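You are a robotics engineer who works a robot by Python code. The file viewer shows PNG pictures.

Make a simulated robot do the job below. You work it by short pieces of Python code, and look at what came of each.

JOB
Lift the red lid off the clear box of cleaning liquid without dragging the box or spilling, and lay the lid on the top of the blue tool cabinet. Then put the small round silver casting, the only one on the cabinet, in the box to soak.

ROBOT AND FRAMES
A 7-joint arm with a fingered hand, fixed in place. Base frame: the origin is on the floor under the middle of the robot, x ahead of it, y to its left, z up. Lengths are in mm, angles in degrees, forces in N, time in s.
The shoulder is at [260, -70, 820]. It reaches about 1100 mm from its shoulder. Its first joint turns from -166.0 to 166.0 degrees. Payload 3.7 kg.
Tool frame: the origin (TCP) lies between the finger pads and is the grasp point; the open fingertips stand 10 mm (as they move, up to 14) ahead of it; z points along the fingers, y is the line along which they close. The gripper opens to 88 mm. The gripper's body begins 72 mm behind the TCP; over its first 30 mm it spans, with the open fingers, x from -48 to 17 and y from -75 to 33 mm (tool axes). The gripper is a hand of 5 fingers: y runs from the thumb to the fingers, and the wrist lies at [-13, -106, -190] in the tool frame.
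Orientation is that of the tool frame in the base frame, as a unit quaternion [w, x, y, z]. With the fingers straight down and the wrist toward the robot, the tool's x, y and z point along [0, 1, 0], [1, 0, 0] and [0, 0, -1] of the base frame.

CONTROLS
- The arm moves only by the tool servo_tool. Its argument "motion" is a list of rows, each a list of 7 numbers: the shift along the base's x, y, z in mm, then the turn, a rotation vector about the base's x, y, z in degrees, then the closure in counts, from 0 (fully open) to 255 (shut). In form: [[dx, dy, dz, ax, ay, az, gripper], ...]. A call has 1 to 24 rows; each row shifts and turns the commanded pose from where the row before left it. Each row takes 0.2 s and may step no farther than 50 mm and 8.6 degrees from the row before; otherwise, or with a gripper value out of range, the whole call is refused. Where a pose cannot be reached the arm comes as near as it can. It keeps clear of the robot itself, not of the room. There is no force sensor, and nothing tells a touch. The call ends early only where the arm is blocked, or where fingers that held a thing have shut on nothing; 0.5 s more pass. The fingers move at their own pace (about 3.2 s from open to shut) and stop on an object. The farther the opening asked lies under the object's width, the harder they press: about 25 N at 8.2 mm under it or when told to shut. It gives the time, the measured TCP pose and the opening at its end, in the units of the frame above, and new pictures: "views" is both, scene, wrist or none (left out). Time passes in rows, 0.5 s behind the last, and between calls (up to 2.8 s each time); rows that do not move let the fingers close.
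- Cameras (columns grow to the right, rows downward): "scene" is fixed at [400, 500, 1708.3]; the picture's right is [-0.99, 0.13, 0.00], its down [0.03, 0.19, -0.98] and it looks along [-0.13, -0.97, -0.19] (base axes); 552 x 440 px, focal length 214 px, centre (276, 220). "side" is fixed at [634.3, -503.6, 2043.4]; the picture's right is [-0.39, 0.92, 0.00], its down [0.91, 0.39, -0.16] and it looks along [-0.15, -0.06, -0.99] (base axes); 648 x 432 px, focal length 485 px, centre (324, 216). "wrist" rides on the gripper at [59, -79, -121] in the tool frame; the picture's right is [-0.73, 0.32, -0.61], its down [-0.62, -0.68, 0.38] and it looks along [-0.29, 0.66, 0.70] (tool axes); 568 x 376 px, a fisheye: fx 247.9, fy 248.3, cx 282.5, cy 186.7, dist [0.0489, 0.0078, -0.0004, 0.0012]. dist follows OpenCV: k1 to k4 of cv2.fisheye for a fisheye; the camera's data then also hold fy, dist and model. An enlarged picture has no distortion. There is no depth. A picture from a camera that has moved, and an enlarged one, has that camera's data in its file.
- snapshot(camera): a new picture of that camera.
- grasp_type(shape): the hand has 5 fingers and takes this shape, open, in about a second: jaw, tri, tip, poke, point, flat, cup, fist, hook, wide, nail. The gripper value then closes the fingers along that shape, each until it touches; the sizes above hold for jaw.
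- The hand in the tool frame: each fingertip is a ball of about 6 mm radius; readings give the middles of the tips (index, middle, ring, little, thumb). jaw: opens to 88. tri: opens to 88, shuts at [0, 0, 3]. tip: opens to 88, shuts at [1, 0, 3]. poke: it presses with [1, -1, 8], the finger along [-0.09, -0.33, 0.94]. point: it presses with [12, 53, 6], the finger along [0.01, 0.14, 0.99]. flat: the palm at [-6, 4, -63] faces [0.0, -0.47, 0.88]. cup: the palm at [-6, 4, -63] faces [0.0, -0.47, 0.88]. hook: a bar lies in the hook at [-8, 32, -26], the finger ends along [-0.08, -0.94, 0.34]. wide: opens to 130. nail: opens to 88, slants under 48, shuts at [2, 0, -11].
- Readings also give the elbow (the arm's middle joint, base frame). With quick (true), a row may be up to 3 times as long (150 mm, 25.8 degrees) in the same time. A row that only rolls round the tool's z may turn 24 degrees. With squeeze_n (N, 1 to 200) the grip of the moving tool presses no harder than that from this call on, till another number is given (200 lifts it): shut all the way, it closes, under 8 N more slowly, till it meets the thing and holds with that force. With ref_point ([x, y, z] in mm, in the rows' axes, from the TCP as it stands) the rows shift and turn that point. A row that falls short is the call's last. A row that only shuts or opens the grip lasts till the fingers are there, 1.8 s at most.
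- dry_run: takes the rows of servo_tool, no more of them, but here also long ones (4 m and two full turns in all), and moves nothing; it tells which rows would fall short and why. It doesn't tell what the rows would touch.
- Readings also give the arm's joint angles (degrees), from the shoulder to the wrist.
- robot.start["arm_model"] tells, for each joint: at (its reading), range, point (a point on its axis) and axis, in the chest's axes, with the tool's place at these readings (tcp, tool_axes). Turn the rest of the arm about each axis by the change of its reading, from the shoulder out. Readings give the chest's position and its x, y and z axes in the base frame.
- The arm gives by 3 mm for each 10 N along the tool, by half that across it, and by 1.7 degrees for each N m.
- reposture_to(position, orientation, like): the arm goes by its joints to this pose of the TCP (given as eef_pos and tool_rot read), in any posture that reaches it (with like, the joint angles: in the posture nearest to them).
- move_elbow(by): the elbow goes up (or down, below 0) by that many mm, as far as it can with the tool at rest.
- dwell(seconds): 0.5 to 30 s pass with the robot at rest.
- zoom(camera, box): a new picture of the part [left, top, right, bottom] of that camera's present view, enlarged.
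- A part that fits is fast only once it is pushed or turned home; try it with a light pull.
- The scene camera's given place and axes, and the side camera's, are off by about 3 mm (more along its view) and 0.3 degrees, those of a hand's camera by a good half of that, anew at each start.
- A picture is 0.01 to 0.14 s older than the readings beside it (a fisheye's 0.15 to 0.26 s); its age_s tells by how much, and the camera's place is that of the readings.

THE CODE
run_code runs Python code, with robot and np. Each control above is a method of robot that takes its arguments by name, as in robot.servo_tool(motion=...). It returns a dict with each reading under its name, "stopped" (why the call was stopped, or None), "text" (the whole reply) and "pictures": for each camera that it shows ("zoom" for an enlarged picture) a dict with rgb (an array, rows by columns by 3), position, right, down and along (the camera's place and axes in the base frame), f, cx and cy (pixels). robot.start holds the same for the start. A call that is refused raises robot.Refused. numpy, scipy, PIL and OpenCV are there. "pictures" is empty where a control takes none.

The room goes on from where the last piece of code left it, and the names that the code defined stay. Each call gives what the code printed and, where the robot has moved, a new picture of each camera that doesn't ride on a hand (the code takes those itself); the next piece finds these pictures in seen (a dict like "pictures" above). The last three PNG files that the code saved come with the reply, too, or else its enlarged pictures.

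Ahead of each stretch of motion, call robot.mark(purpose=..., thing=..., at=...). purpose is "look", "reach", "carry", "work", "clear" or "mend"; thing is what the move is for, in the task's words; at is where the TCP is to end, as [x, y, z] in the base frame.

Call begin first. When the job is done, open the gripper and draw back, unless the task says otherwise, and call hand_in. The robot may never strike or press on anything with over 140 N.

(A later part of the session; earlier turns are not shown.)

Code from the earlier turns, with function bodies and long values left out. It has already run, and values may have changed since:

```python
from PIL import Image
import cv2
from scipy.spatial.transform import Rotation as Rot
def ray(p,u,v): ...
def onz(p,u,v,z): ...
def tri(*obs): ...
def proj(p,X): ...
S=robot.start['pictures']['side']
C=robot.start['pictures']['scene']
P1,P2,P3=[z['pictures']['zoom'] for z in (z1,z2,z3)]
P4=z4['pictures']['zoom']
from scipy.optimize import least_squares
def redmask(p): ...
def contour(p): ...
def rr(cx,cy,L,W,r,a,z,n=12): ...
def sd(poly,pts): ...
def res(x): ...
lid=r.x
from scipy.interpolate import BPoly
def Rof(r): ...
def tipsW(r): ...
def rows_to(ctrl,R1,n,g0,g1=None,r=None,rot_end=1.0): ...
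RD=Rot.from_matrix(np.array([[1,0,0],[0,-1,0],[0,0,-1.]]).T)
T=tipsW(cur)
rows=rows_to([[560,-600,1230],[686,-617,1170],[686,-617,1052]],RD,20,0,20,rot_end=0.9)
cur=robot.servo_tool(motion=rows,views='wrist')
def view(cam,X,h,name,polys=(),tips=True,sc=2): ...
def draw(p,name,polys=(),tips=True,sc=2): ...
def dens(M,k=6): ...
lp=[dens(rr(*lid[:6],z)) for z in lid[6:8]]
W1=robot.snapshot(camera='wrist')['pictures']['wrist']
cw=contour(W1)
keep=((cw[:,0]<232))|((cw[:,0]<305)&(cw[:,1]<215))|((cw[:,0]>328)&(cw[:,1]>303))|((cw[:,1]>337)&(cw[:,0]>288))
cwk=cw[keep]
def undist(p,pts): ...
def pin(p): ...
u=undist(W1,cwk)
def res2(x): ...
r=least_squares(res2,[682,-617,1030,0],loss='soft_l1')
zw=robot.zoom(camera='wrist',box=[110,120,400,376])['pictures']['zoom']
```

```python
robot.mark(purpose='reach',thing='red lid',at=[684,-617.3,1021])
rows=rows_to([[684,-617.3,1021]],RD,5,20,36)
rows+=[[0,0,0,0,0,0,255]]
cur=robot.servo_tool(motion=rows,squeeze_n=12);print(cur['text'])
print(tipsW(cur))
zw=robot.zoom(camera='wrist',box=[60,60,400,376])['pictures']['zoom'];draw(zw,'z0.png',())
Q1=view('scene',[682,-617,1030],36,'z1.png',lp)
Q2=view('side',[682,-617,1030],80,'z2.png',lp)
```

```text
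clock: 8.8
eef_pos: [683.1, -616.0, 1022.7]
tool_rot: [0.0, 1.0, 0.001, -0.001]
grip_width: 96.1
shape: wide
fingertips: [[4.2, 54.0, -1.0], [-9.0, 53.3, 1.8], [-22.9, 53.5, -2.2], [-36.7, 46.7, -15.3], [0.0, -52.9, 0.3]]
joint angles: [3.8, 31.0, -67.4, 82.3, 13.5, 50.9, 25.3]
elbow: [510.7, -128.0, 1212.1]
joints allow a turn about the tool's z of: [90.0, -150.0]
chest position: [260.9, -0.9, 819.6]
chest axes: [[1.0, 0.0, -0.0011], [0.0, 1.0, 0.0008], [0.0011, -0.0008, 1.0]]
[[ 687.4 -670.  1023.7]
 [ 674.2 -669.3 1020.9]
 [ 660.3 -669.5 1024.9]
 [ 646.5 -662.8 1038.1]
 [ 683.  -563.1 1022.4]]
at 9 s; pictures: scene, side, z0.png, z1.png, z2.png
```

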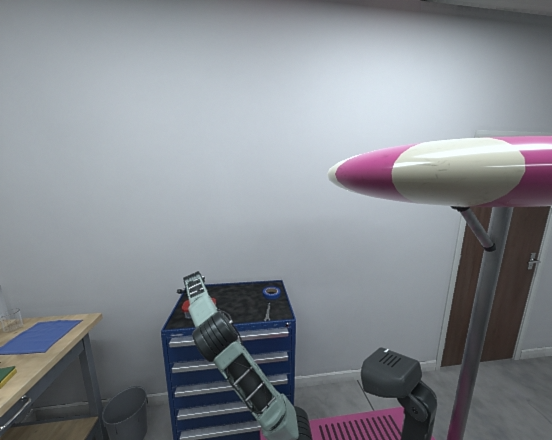

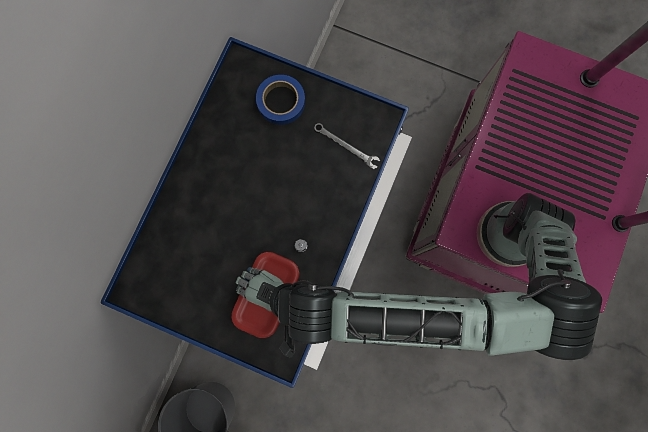

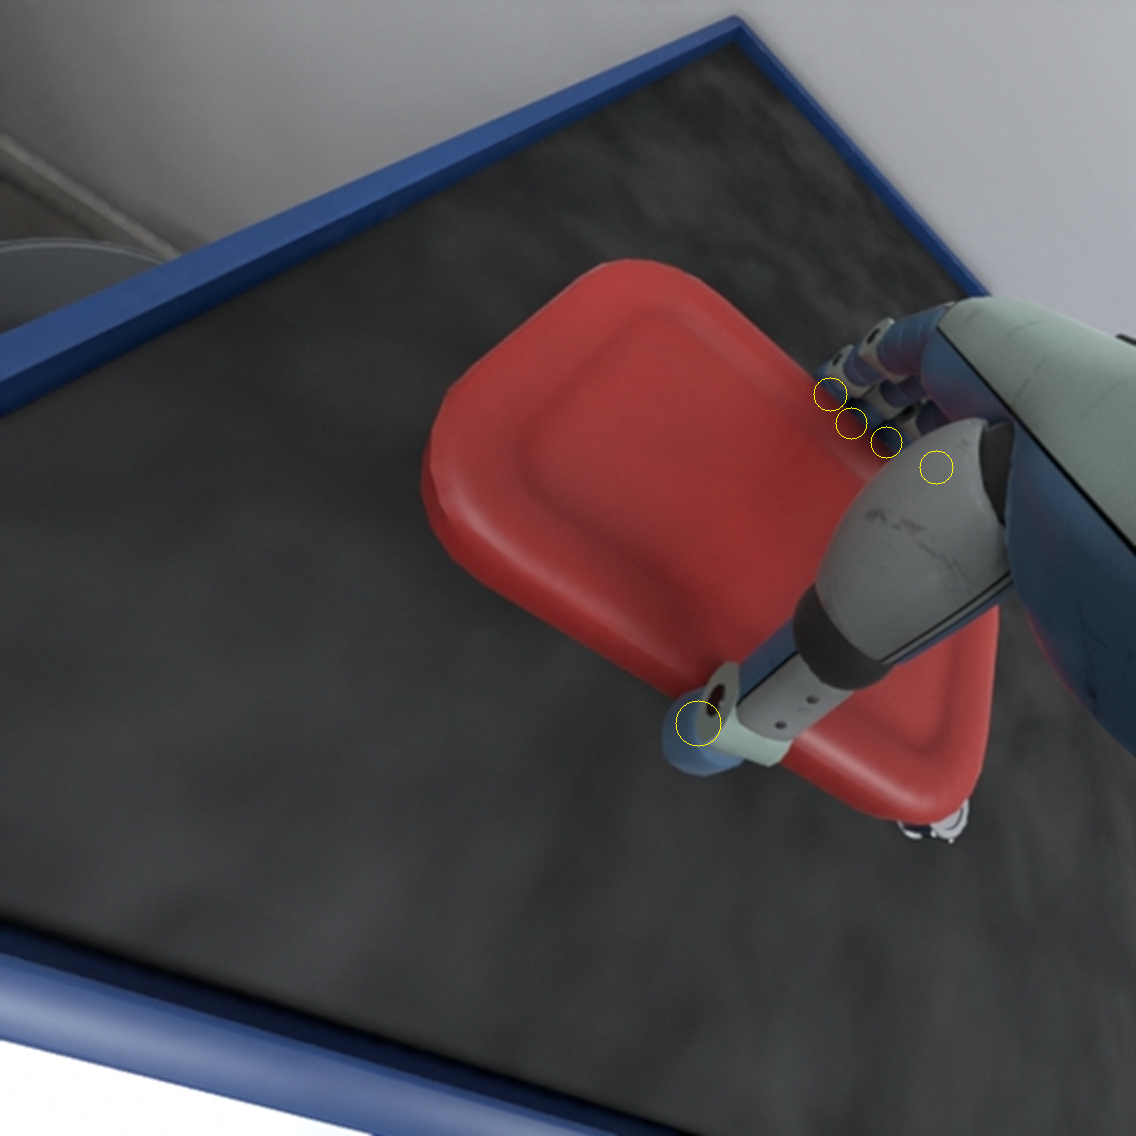

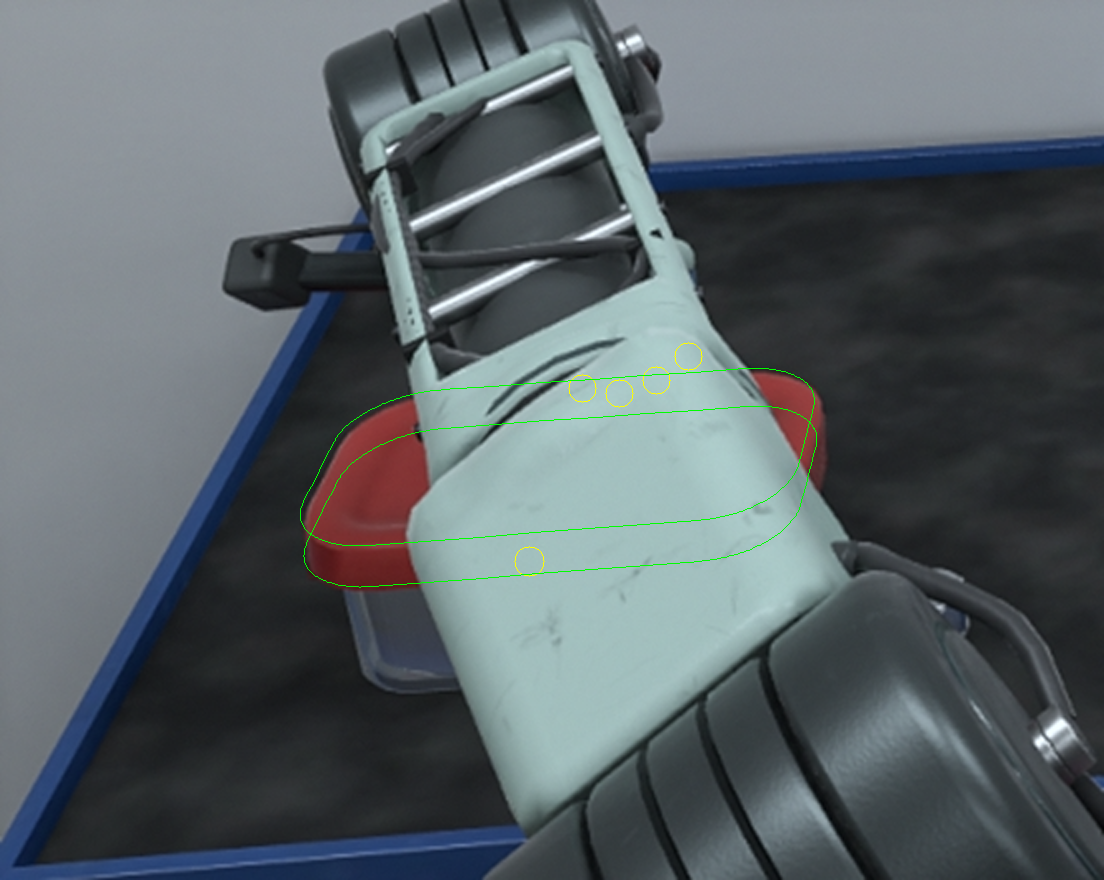

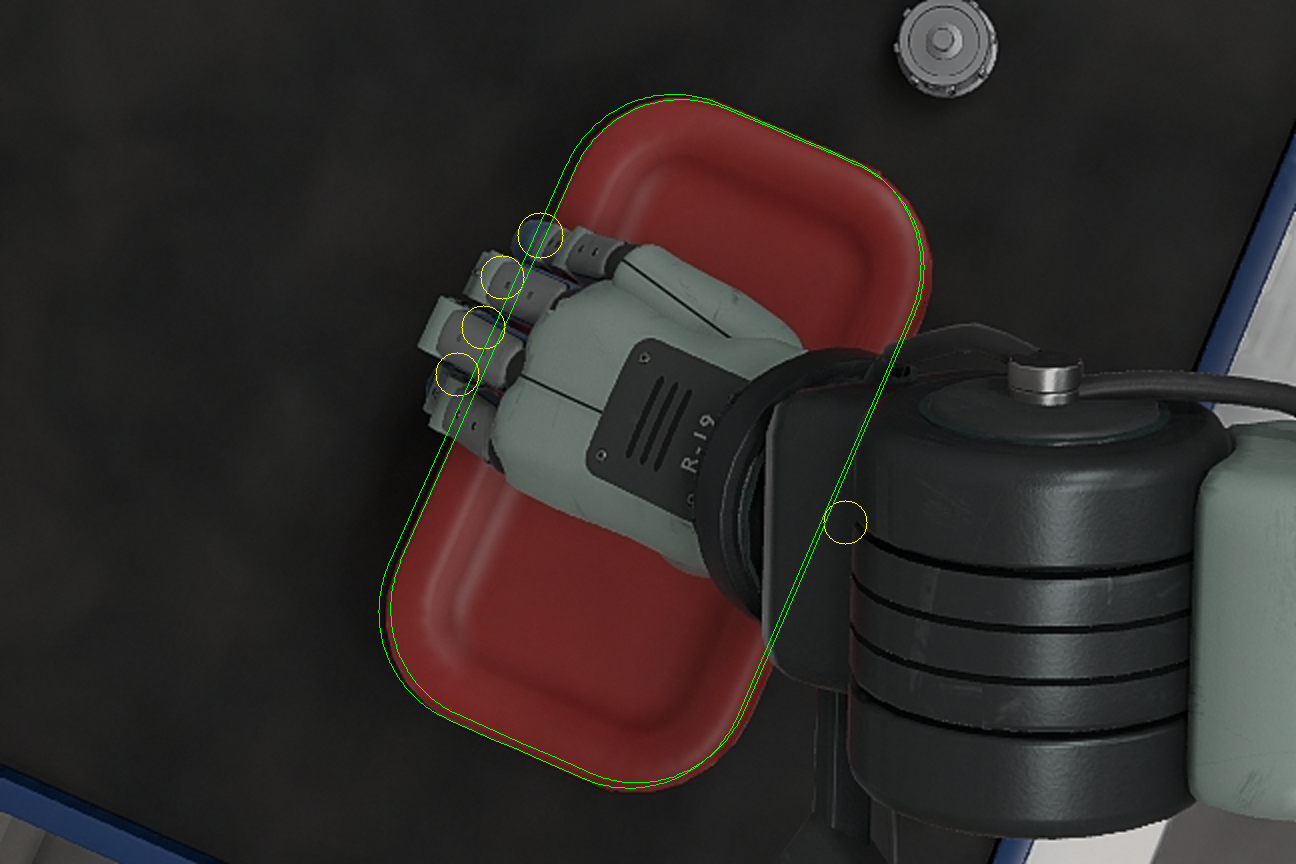

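```python
grip_pose=np.array(cur['eef_pos']);Qg=Q1;zwg=zw
robot.mark(purpose='carry',thing='red lid',at=[505,-760,976])
cur=robot.servo_tool(motion=[[0,0,d,0,0,0,255] for d in (1,2,2.5,2.5,2.5,1.5)]);print(cur['text'])
zw=robot.zoom(camera='wrist',box=[60,60,400,376])['pictures']['zoom'];draw(zw,'z0.png',())
Q1=view('scene',[682,-617,1030],36,'z1.png',lp)
```

```text
clock: 10.5
eef_pos: [682.9, -617.3, 1033.7]
tool_rot: [0.0, 1.0, 0.001, 0.0]
grip_width: 95.2
shape: wide
fingertips: [[4.2, 54.0, -1.0], [-8.7, 54.2, 1.5], [-22.2, 53.9, -1.8], [-36.7, 46.7, -15.3], [1.0, -52.0, 0.5]]
joint angles: [4.2, 30.8, -67.4, 80.8, 13.3, 52.3, 25.3]
elbow: [506.5, -127.2, 1210.4]
joints allow a turn about the tool's z of: [80.0, -150.0]
chest position: [261.4, 0.3, 819.9]
chest axes: [[1.0, 0.0, -0.0012], [0.0, 1.0, 0.0009], [0.0012, -0.0009, 1.0]]
at 12 s; pictures: scene, side, z0.png, z1.png
```

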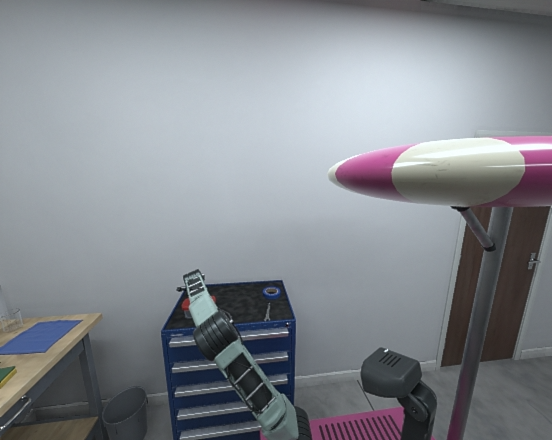

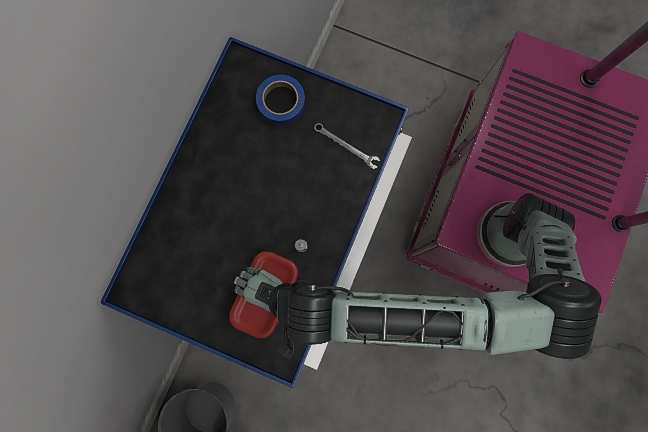

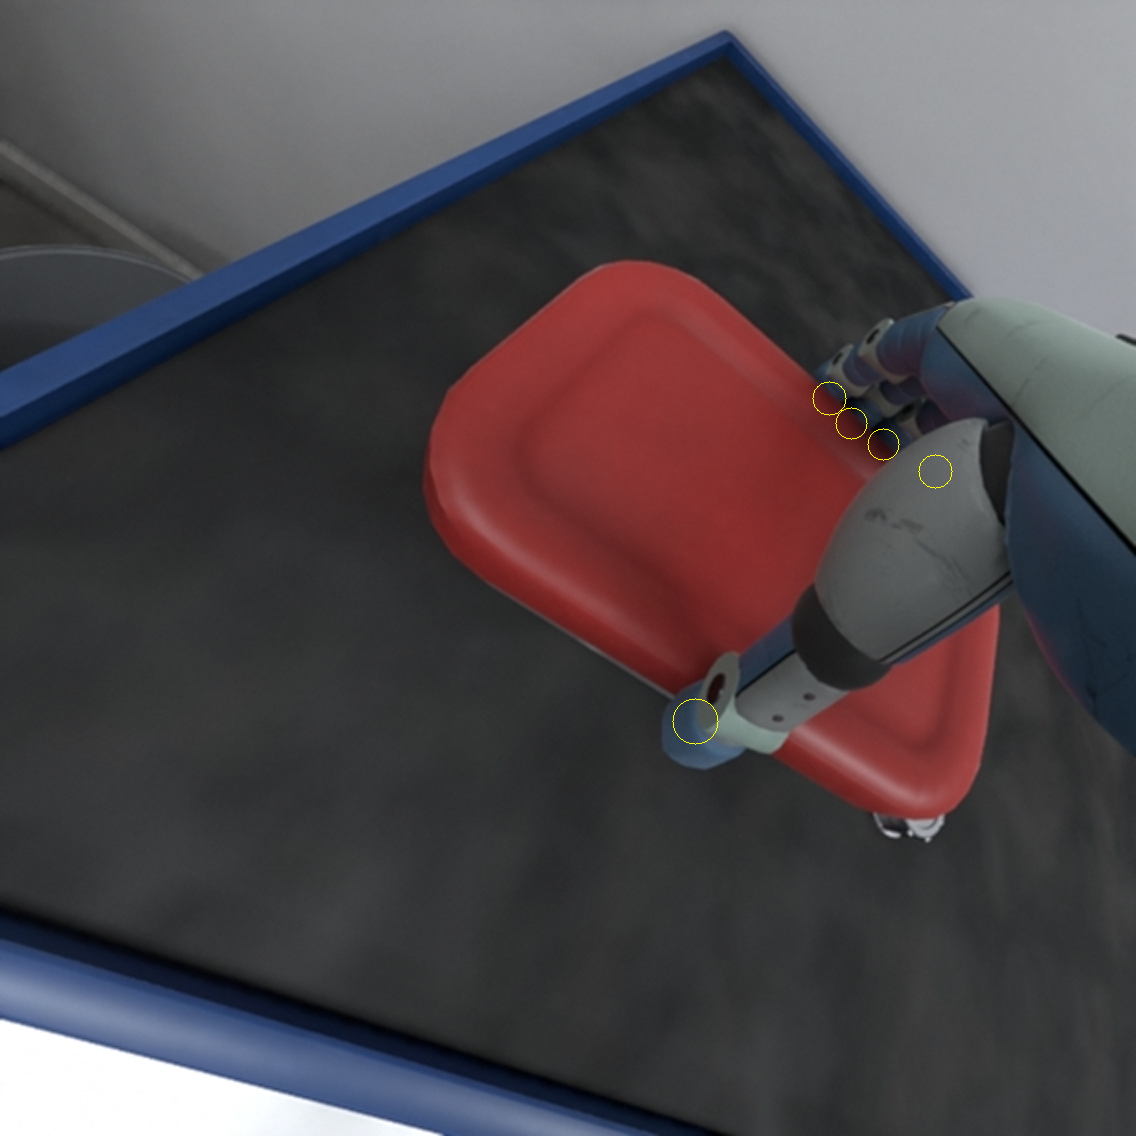

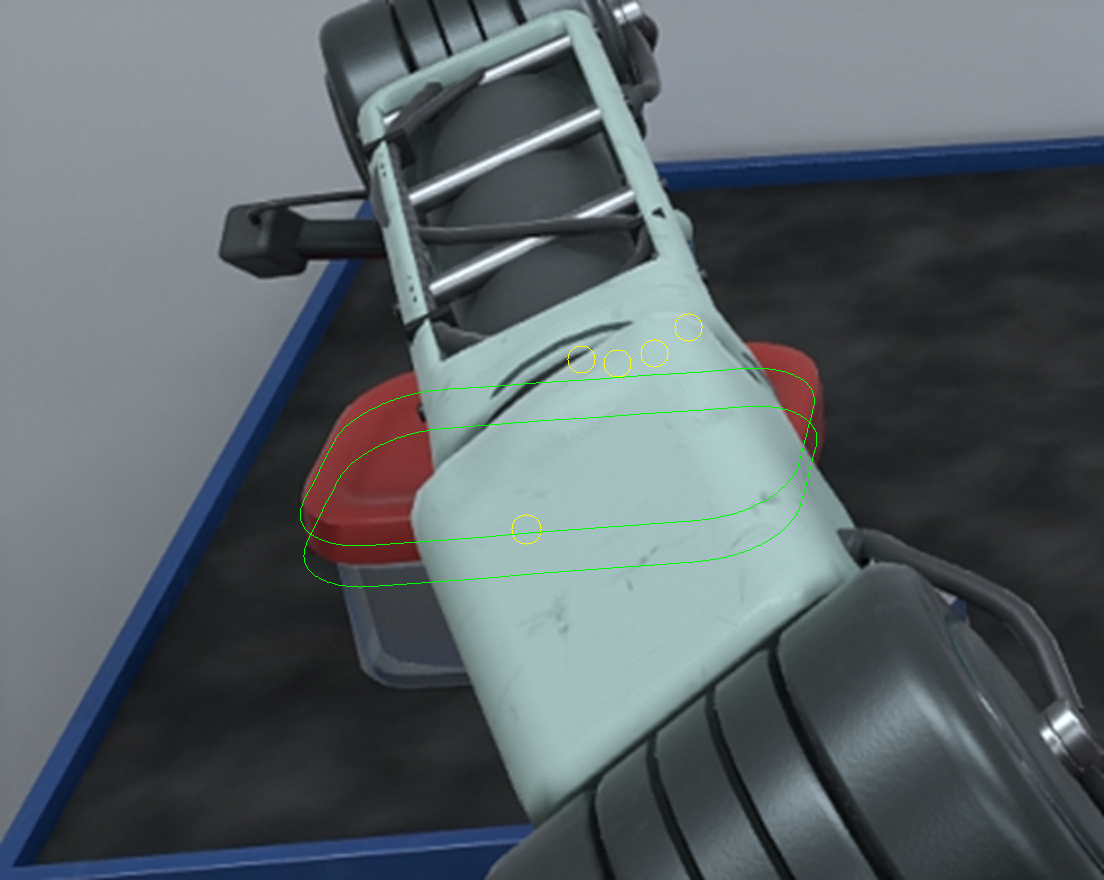

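```python
robot.mark(purpose='carry',thing='red lid',at=[505,-765,976])
Wh=robot.snapshot(camera='wrist')['pictures']['wrist']
p0=np.array(cur['eef_pos'])
a=[p0+[0,0,40],p0+[0,0,55],p0+[0,0,70],[505,-765,1120],[505,-765,1080],[505,-765,1030],[505,-765,977]]
rows=rows_to(a,None,22,255)
print(p0+np.cumsum(np.array(rows)[:,:3],0))
d=robot.dry_run(motion=rows);print(d['text'])
if d['text'].startswith('every row'):
    cur=robot.servo_tool(motion=rows);print(cur['text'])
    W2=robot.snapshot(camera='wrist')['pictures']['wrist']
    zw=robot.zoom(camera='wrist',box=[60,60,400,376])['pictures']['zoom'];draw(zw,'z0.png',())
    Q1=view('scene',[600,-680,990],45,'z1.png',())
    for W in (Wh,W2):
        m=redmask(W);m[:,260:]=0;yy,xx=np.nonzero(m);print(len(xx),round(xx.mean(),2),round(yy.mean(),2))
```

```text
[[ 682.9 -617.3 1035.5]
 [ 682.9 -617.3 1040.8]
 [ 682.8 -617.4 1049.4]
 [ 681.9 -618.1 1061.3]
 [ 676.8 -622.3 1074.4]
 [ 665.6 -631.7 1083.9]
 [ 651.  -643.8 1089.8]
 [ 634.5 -657.5 1093.3]
 [ 616.6 -672.3 1095. ]
 [ 597.9 -687.8 1094.9]
 [ 578.9 -703.6 1092.8]
 [ 560.2 -719.2 1088.5]
 [ 542.4 -734.  1081.2]
 [ 526.7 -747.  1070.1]
 [ 515.  -756.7 1054.6]
 [ 508.5 -762.1 1036.7]
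 [ 505.9 -764.2 1019.5]
 [ 505.2 -764.9 1004.6]
 [ 505.  -765.   992.7]
 [ 505.  -765.   984.1]
 [ 505.  -765.   978.8]
 [ 505.  -765.   977. ]]
every row is in reach
fingertips at the last pose, as now bent (base frame): [[510.0, -819.0, 978.0], [496.0, -817.0, 975.0], [482.0, -817.0, 978.0], [469.0, -811.0, 993.0], [505.0, -713.0, 977.0]]
clock: 18.6
eef_pos: [504.9, -765.7, 980.4]
tool_rot: [0.002, 1.0, -0.003, -0.001]
grip_width: 96.8
shape: wide
fingertips: [[4.2, 54.0, -1.0], [-9.3, 52.6, 2.2], [-23.4, 53.4, -1.0], [-36.7, 46.7, -15.3], [0.2, -52.9, -0.1]]
joint angles: [32.6, 32.2, -56.5, 81.3, 25.8, 43.5, 1.6]
elbow: [470.1, -241.5, 1201.7]
joints allow a turn about the tool's z of: [100.0, -130.0]
chest position: [261.1, 0.3, 820.0]
chest axes: [[1.0, 0.0, -0.0009], [0.0, 1.0, 0.0009], [0.0009, -0.0009, 1.0]]
18613 202.31 204.33
18937 202.49 203.54
at 21 s; pictures: scene, side, z0.png, z1.png
```

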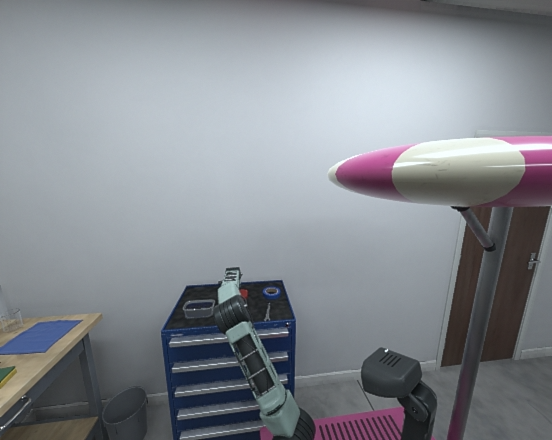

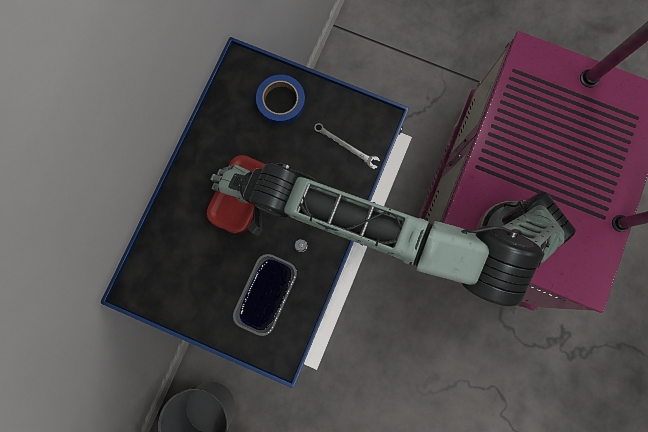

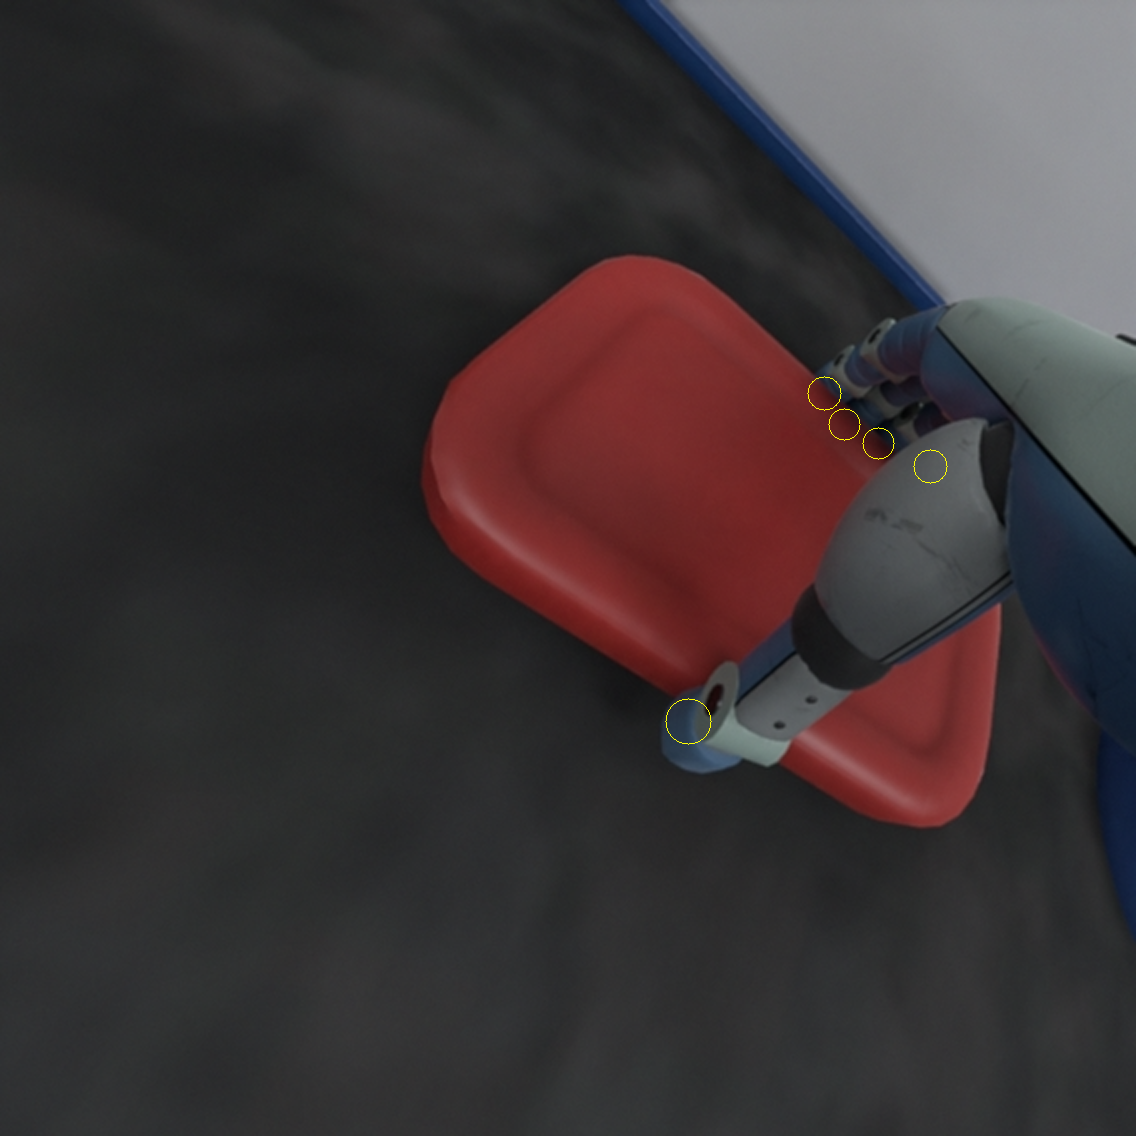

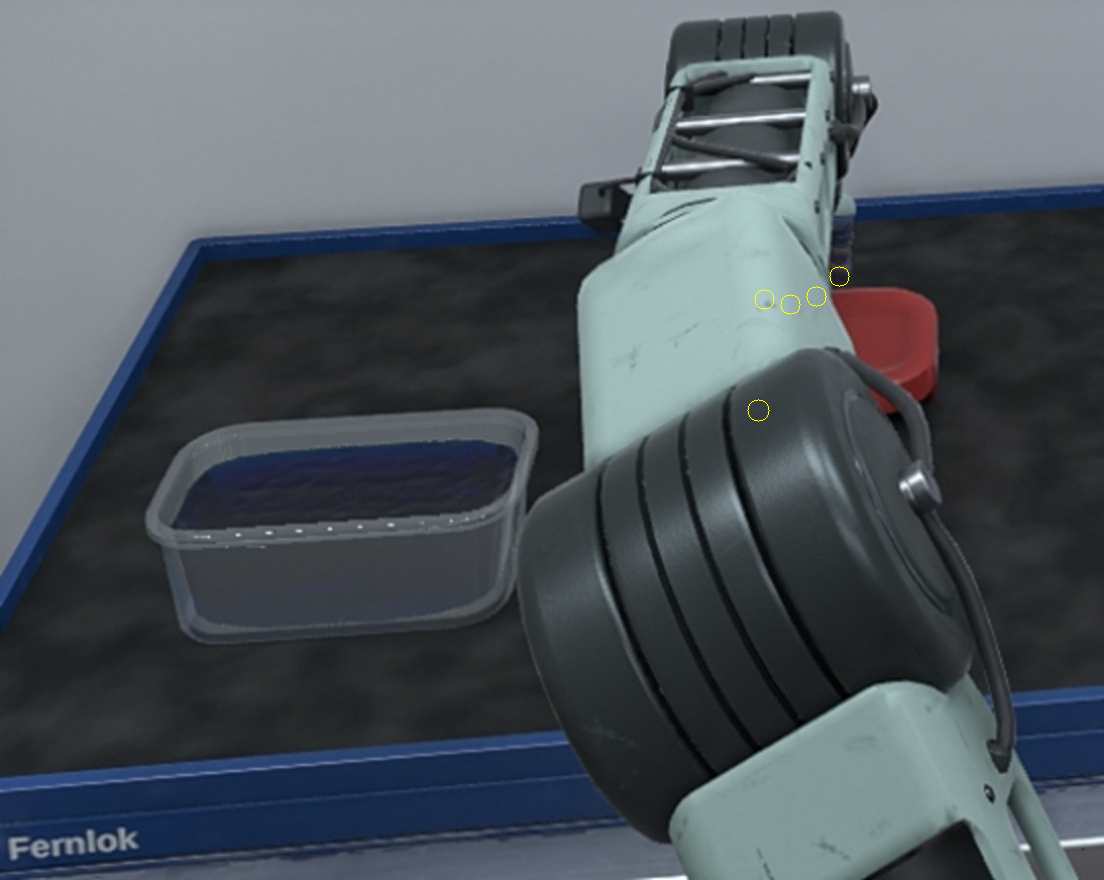

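```python
B1=view('side',[682,-617,1010],72,'z0.png',(),tips=False)
B2=view('scene',[682,-617,1000],24,'z1.png',(),tips=False)
```

```text
at 26 s; pictures: z0.png, z1.png
```

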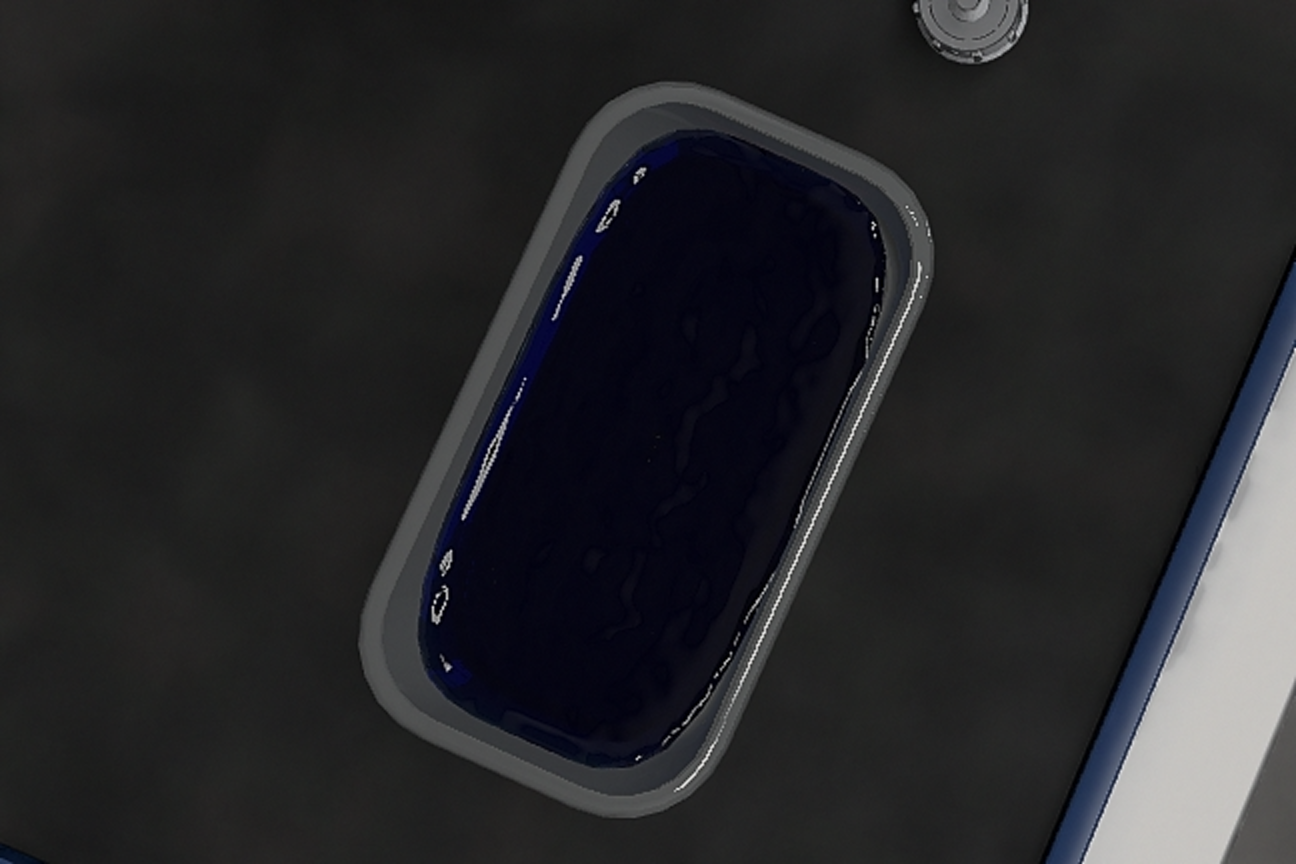

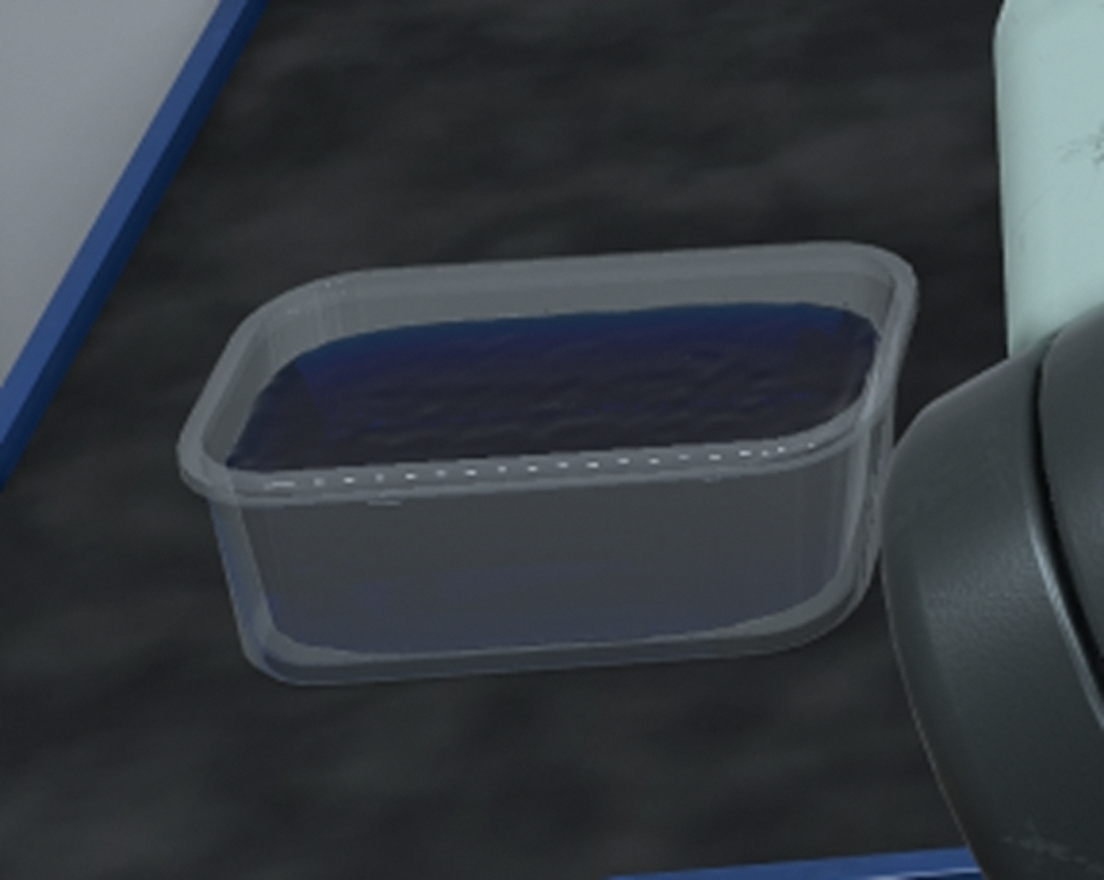

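```python
def ony(p,u,v,y):
    o,d=ray(p,u,v);return o+d*(y-o[1])/d[1]
for n,(u,v) in dict(outfar=(466,385),infar=(487,394),innear=(818,470),outnear=(843,481),inL=(790,142),outL=(798,124),inR=(510,752),outR=(502,773)).items():
    print(n,onz(B1,u/2,v/2,1025))
print('liq far',onz(B1,505/2,402/2,1006))
yo=onz(B1,466/2,385/2,1025)[1];yl=onz(B1,505/2,402/2,1006)[1]
print('rim z',ony(B2,590/2,255/2,yo),'liq z',ony(B2,590/2,311/2,yl))
print('bottom near',onz(B2,540/2,671/2,964))
print('casting dia',np.linalg.norm(onz(P4,288,215,979)-onz(P4,355,215,979)),np.linalg.norm(onz(P4,286,221,964)-onz(P4,362,221,964)))
p0=np.array(cur['eef_pos'])
for yaw in (0,45,90,-90):
    R1=Rot.from_euler('z',yaw,degrees=True)*RD
    rows=rows_to([p0+[0,0,90],[555,-593,1100],[555,-593,975]],R1,20,255)+[[0,0,90,0,0,0,255],[127,-24,0,0,0,0,255],[0,0,-85,0,0,0,255]]
    print(yaw,robot.dry_run(motion=rows)['text'])
```

```text
outfar [ 686.6 -660.1 1025. ]
infar [ 686.6 -654.8 1025. ]
innear [ 672.6 -577.5 1025. ]
outnear [ 672.7 -571.2 1025. ]
inL [ 606.2 -613.8 1025. ]
outL [ 601.7 -613.8 1025. ]
inR [ 758.  -616.6 1025. ]
outR [ 763.  -616.4 1025. ]
liq far [ 687.6 -653.  1006. ]
rim z [ 681.5 -660.1 1023.8] liq z [ 680.8 -653.  1012.9]
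bottom near [ 680.7 -581.2  964. ]
casting dia 24.58025534286263 28.265718737541633
0 every row is in reach
fingertips at the last pose, as now bent (base frame): [[687.0, -670.0, 977.0], [673.0, -669.0, 974.0], [660.0, -669.0, 977.0], [646.0, -663.0, 992.0], [682.0, -564.0, 977.0]]
45 every row is in reach
fingertips at the last pose, as now bent (base frame): [[724.0, -650.0, 977.0], [713.0, -659.0, 974.0], [704.0, -669.0, 977.0], [690.0, -674.0, 992.0], [645.0, -579.0, 977.0]]
90 every row is in reach
fingertips at the last pose, as now bent (base frame): [[736.0, -610.0, 977.0], [735.0, -624.0, 974.0], [735.0, -637.0, 977.0], [729.0, -652.0, 992.0], [630.0, -616.0, 977.0]]
-90 would fall short: row 22 (row 22: joint 6 at its end (1 is at the shoulder); short by 31.0 mm and 0.0 degrees; another posture of the arm reaches the last pose)
fingertips at the last pose, as now bent (base frame): [[628.0, -622.0, 977.0], [629.0, -607.0, 975.0], [629.0, -593.0, 977.0], [635.0, -580.0, 992.0], [734.0, -615.0, 977.0]]
at 30 s; pictures: scene, side
```

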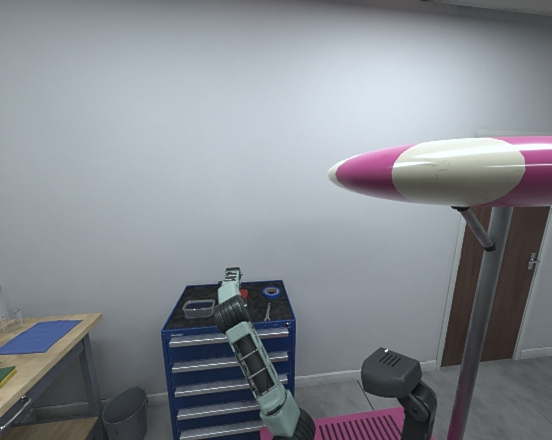

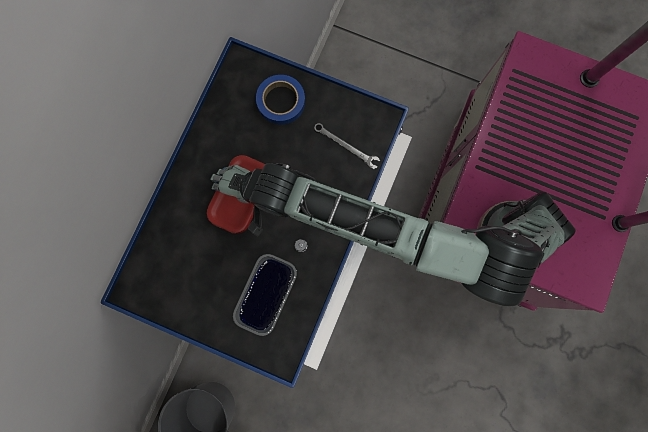

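```python
robot.mark(purpose='clear',thing='red lid',at=[508,-755,1030])
rows=[[0,0,0,0,0,0,30]]+[[dx,dy,dz,0,0,0,30] for dx,dy,dz in ((0,0,5),(0,0,12),(0,0,15),(1,4,13),(2,6,8))]
cur=robot.servo_tool(motion=rows);print(cur['text'])
if cur['stopped'] is None and cur['grip_width']>105:
    robot.mark(purpose='reach',thing='small round silver casting',at=[556,-593,977])
    cur=robot.grasp_type(shape='tri');print(cur['text'])
    RG=Rot.from_euler('z',20,degrees=True)*RD
    p0=np.array(cur['eef_pos'])
    rows=rows_to([p0+[15,60,25],[553,-600,1065],[555.5,-593,1040],[555.5,-593,1006]],RG,12,0,115,rot_end=0.85)
    cur=robot.servo_tool(motion=rows);print(cur['text'])
    print(tipsW(cur))
    def circ(c,r,z):
        t=np.linspace(0,2*np.pi,40,endpoint=False);return np.c_[c[0]+r*np.cos(t),c[1]+r*np.sin(t),np.full(40,z)]
    cp=[circ([555.2,-593],12.3,979),circ([555.2,-593],14,963.5)]
    zw=robot.zoom(camera='wrist',box=[160,130,400,340])['pictures']['zoom'];draw(zw,'z0.png',cp)
    Q1=view('scene',[570,-600,1010],30,'z1.png',cp)
    Q2=view('side',[560,-600,1010],80,'z2.png',cp)
```

```text
clock: 33.6
eef_pos: [507.9, -754.4, 1031.0]
tool_rot: [-0.001, 1.0, -0.003, -0.001]
grip_width: 114.2
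shape: wide
fingertips: [[5.0, 61.7, -5.5], [-9.2, 63.2, -5.6], [-22.7, 62.6, -7.4], [-36.3, 57.6, -24.1], [0.7, -63.8, -7.1]]
joint angles: [31.4, 30.4, -58.2, 76.9, 23.2, 49.4, 3.8]
elbow: [459.1, -235.0, 1209.2]
joints allow a turn about the tool's z of: [90.0, -120.0]
chest position: [261.2, 0.0, 819.9]
chest axes: [[1.0, 0.0, -0.001], [0.0, 1.0, 0.0013], [0.001, -0.0013, 1.0]]
clock: 34.8
eef_pos: [507.9, -754.4, 1031.0]
tool_rot: [-0.001, 1.0, -0.003, -0.001]
grip_width: 86.0
shape: tri
fingertips: [[7.5, 48.4, 2.9], [-7.4, 50.5, 2.4], [-21.4, -5.7, -40.3], [-30.4, -7.3, -47.1], [0.6, -51.3, 1.3]]
joint angles: [31.4, 30.4, -58.2, 76.9, 23.2, 49.4, 3.8]
elbow: [459.1, -235.0, 1209.2]
chest position: [261.2, 0.0, 819.9]
chest axes: [[1.0, 0.0, -0.001], [0.0, 1.0, 0.0013], [0.001, -0.0013, 1.0]]
clock: 38.2
eef_pos: [554.0, -594.8, 1004.6]
tool_rot: [0.002, 0.984, 0.176, 0.0]
grip_width: 47.7
shape: tri
fingertips: [[6.2, 30.5, 2.8], [-8.6, 30.2, 3.8], [-20.1, -6.3, -46.3], [-30.8, -6.9, -52.0], [-1.0, -30.7, 2.6]]
joint angles: [6.6, 10.0, -60.6, 102.2, 8.9, 35.8, 0.4]
elbow: [356.4, -117.9, 1272.9]
joints allow a turn about the tool's z of: [140.0, -150.0]
chest position: [261.2, 0.3, 819.9]
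chest axes: [[1.0, 0.0, -0.0009], [0.0, 1.0, 0.0009], [0.0009, -0.0009, 1.0]]
[[ 570.4 -621.3 1001.9]
 [ 556.4 -626.1 1000.9]
 [ 532.9 -595.7 1050.9]
 [ 522.7 -598.8 1056.6]
 [ 542.4 -566.4 1001.9]]
at 41 s; pictures: scene, side, z0.png, z1.png, z2.png
```

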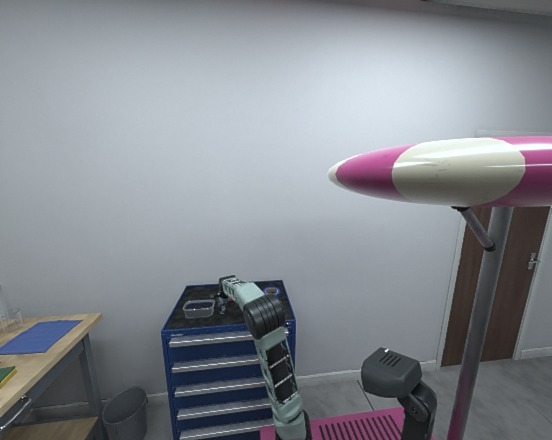

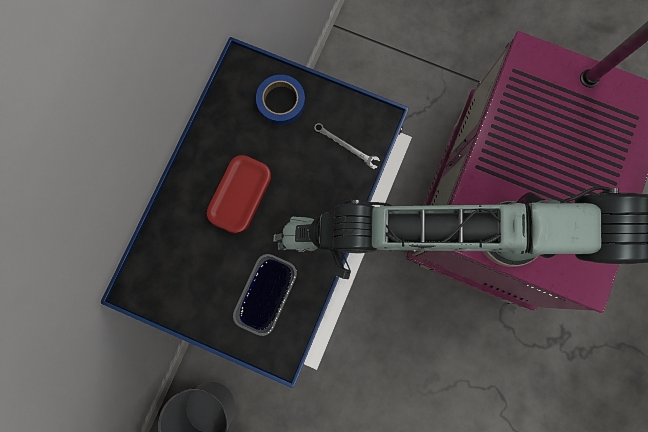

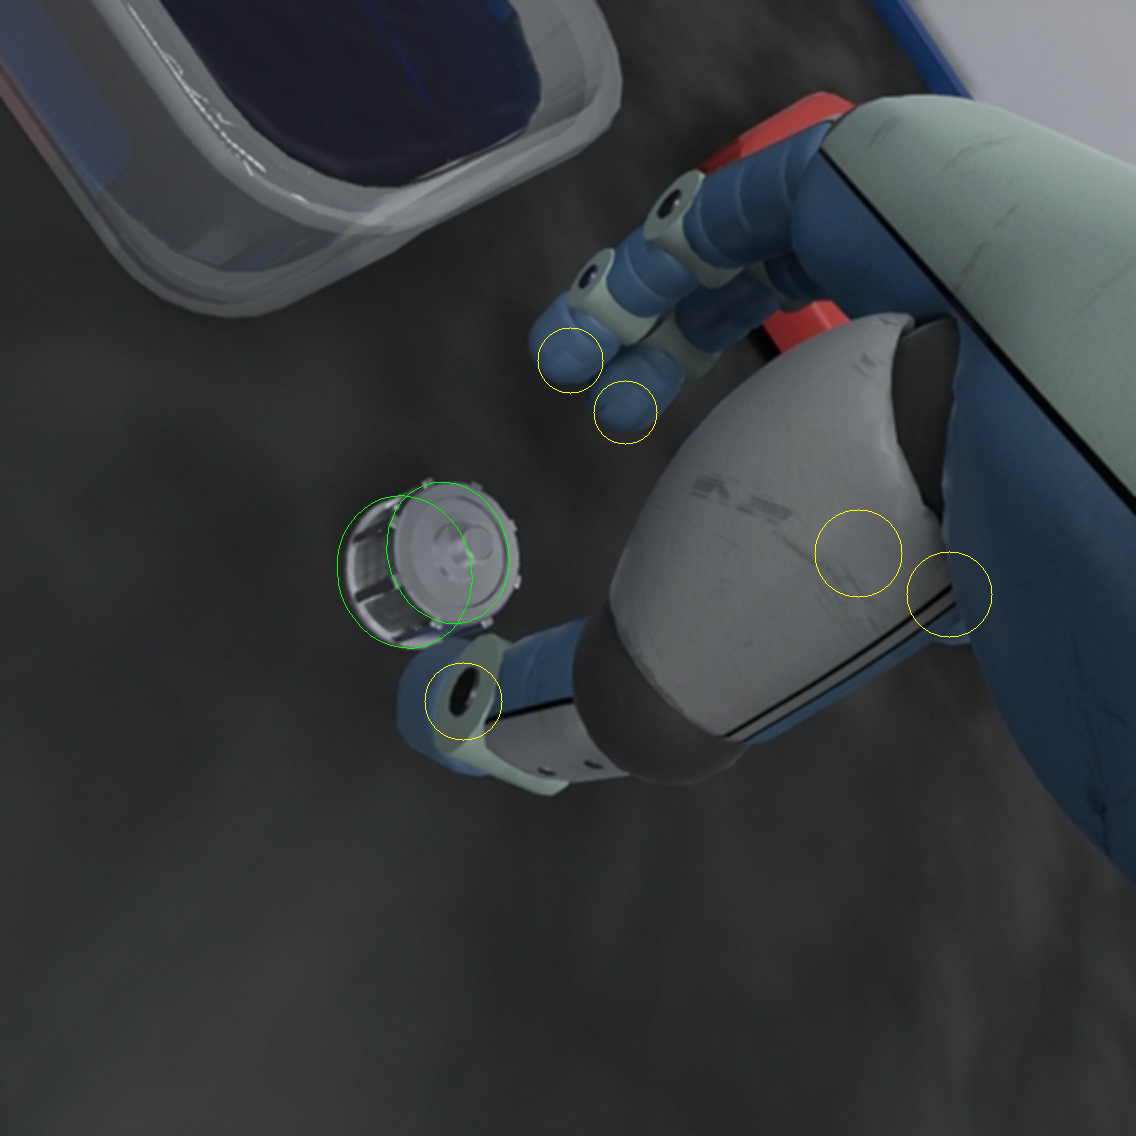

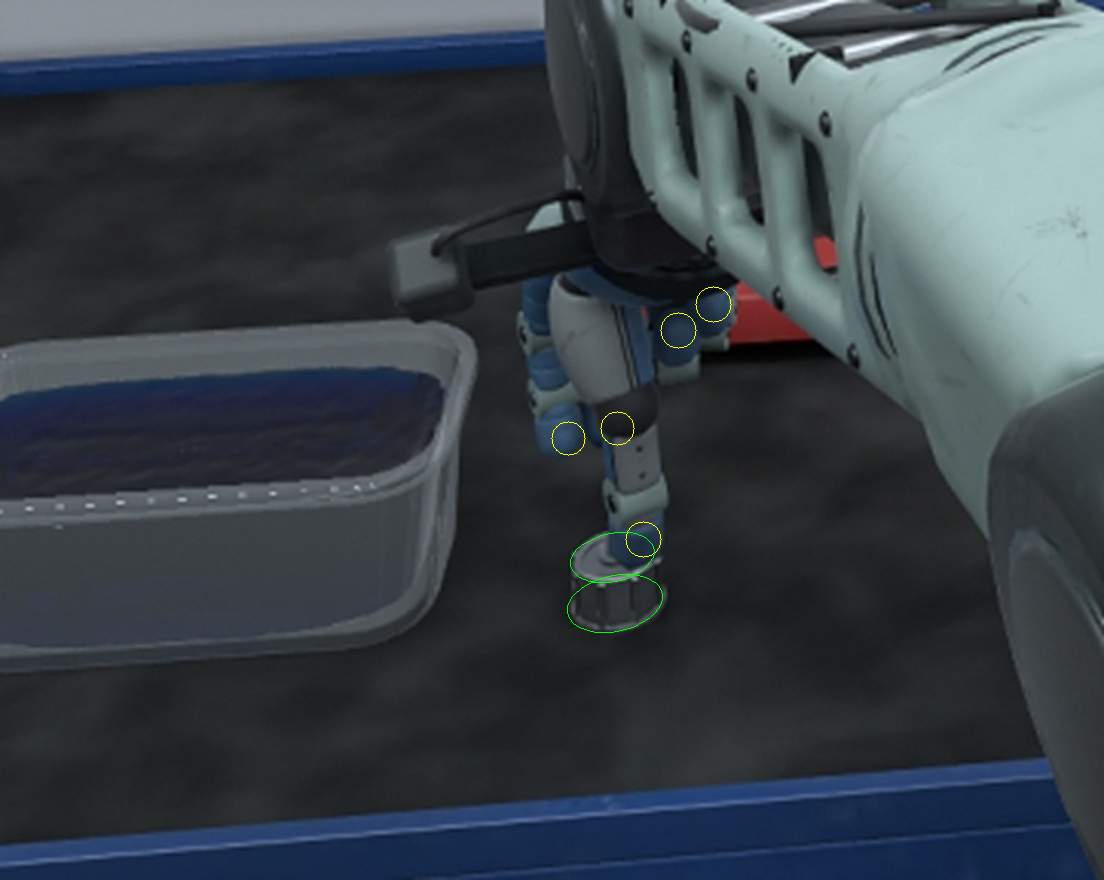

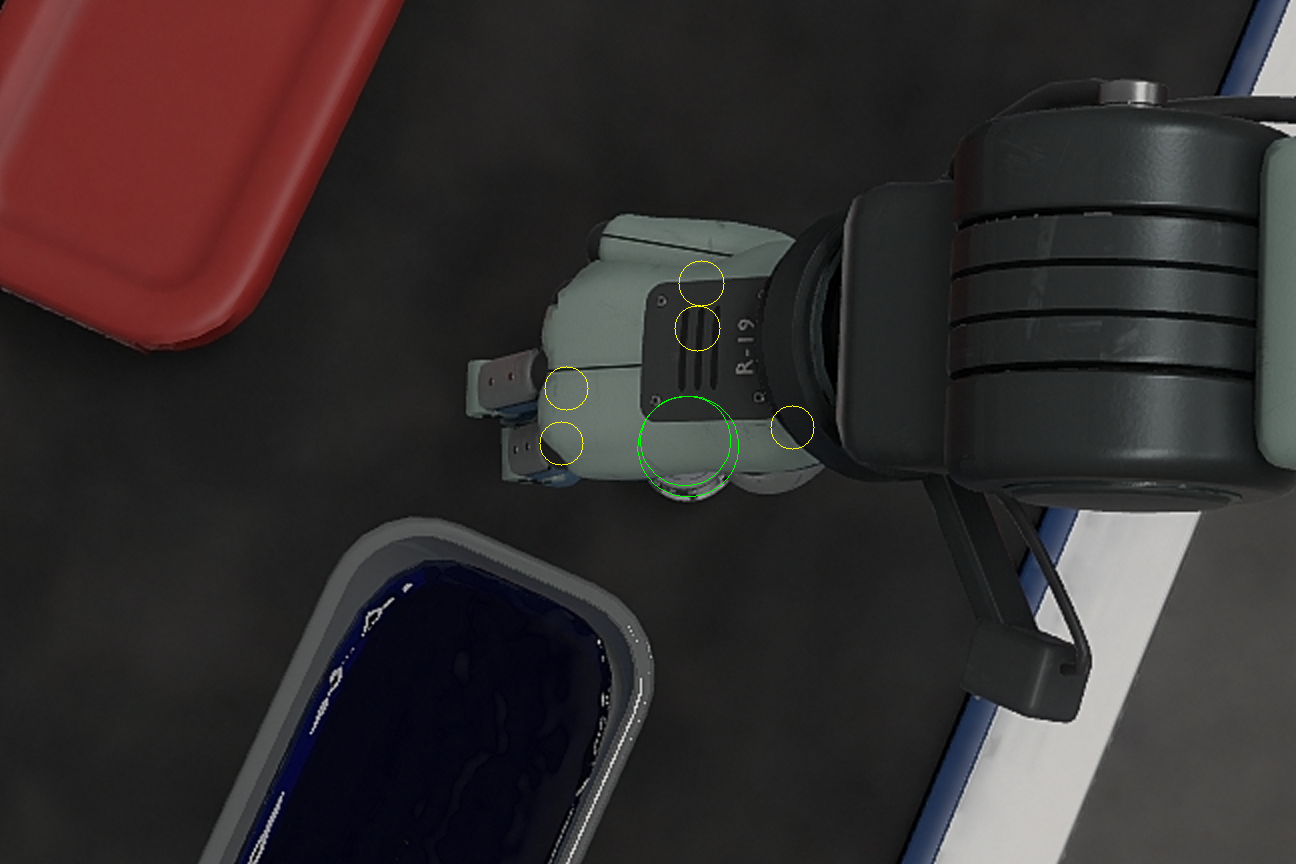

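```python
print(tri((P4,320.5,214.5),(zw,477/2,542/2)),tri((P4,321,215.5),(zw,456/2,554/2)))
robot.mark(purpose='reach',thing='small round silver casting',at=[554.5,-593.7,977.5])
rows=rows_to([[554.5,-593.7,977.3]],None,5,115,135)+[[0,0,0,0,0,0,255]]
cur=robot.servo_tool(motion=rows,squeeze_n=10);print(cur['text'])
print(tipsW(cur))
zw=robot.zoom(camera='wrist',box=[160,130,400,340])['pictures']['zoom'];draw(zw,'z0.png',cp)
Q1=view('scene',[570,-600,1010],30,'z1.png',cp)
Q2=view('side',[560,-600,1010],80,'z2.png',cp)
```

```text
(array([ 555.7, -592.2,  988.6]), [0.8, 0.8]) (array([ 555.3, -592.6,  980.9]), [1.0, 1.0])
clock: 44.9
eef_pos: [554.4, -592.9, 978.9]
tool_rot: [0.002, 0.984, 0.177, 0.001]
grip_width: 20.1
shape: tri
fingertips: [[6.7, 15.4, 3.5], [-6.8, 15.4, 3.9], [-20.8, -6.1, -50.1], [-29.9, -6.3, -55.9], [-0.9, -19.4, 3.4]]
joint angles: [7.8, 10.7, -59.3, 105.2, 10.4, 32.3, -0.9]
elbow: [359.2, -120.1, 1274.1]
joints allow a turn about the tool's z of: [140.0, -160.0]
chest position: [261.2, 0.3, 819.9]
chest axes: [[1.0, 0.0, -0.0009], [0.0, 1.0, 0.0009], [0.0009, -0.0009, 1.0]]
[[ 566.1 -605.   975.5]
 [ 553.4 -609.7  975.1]
 [ 532.6 -594.3 1028.9]
 [ 524.  -597.2 1034.7]
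 [ 546.8 -575.   975.4]]
at 48 s; pictures: scene, side, z0.png, z1.png, z2.png
```

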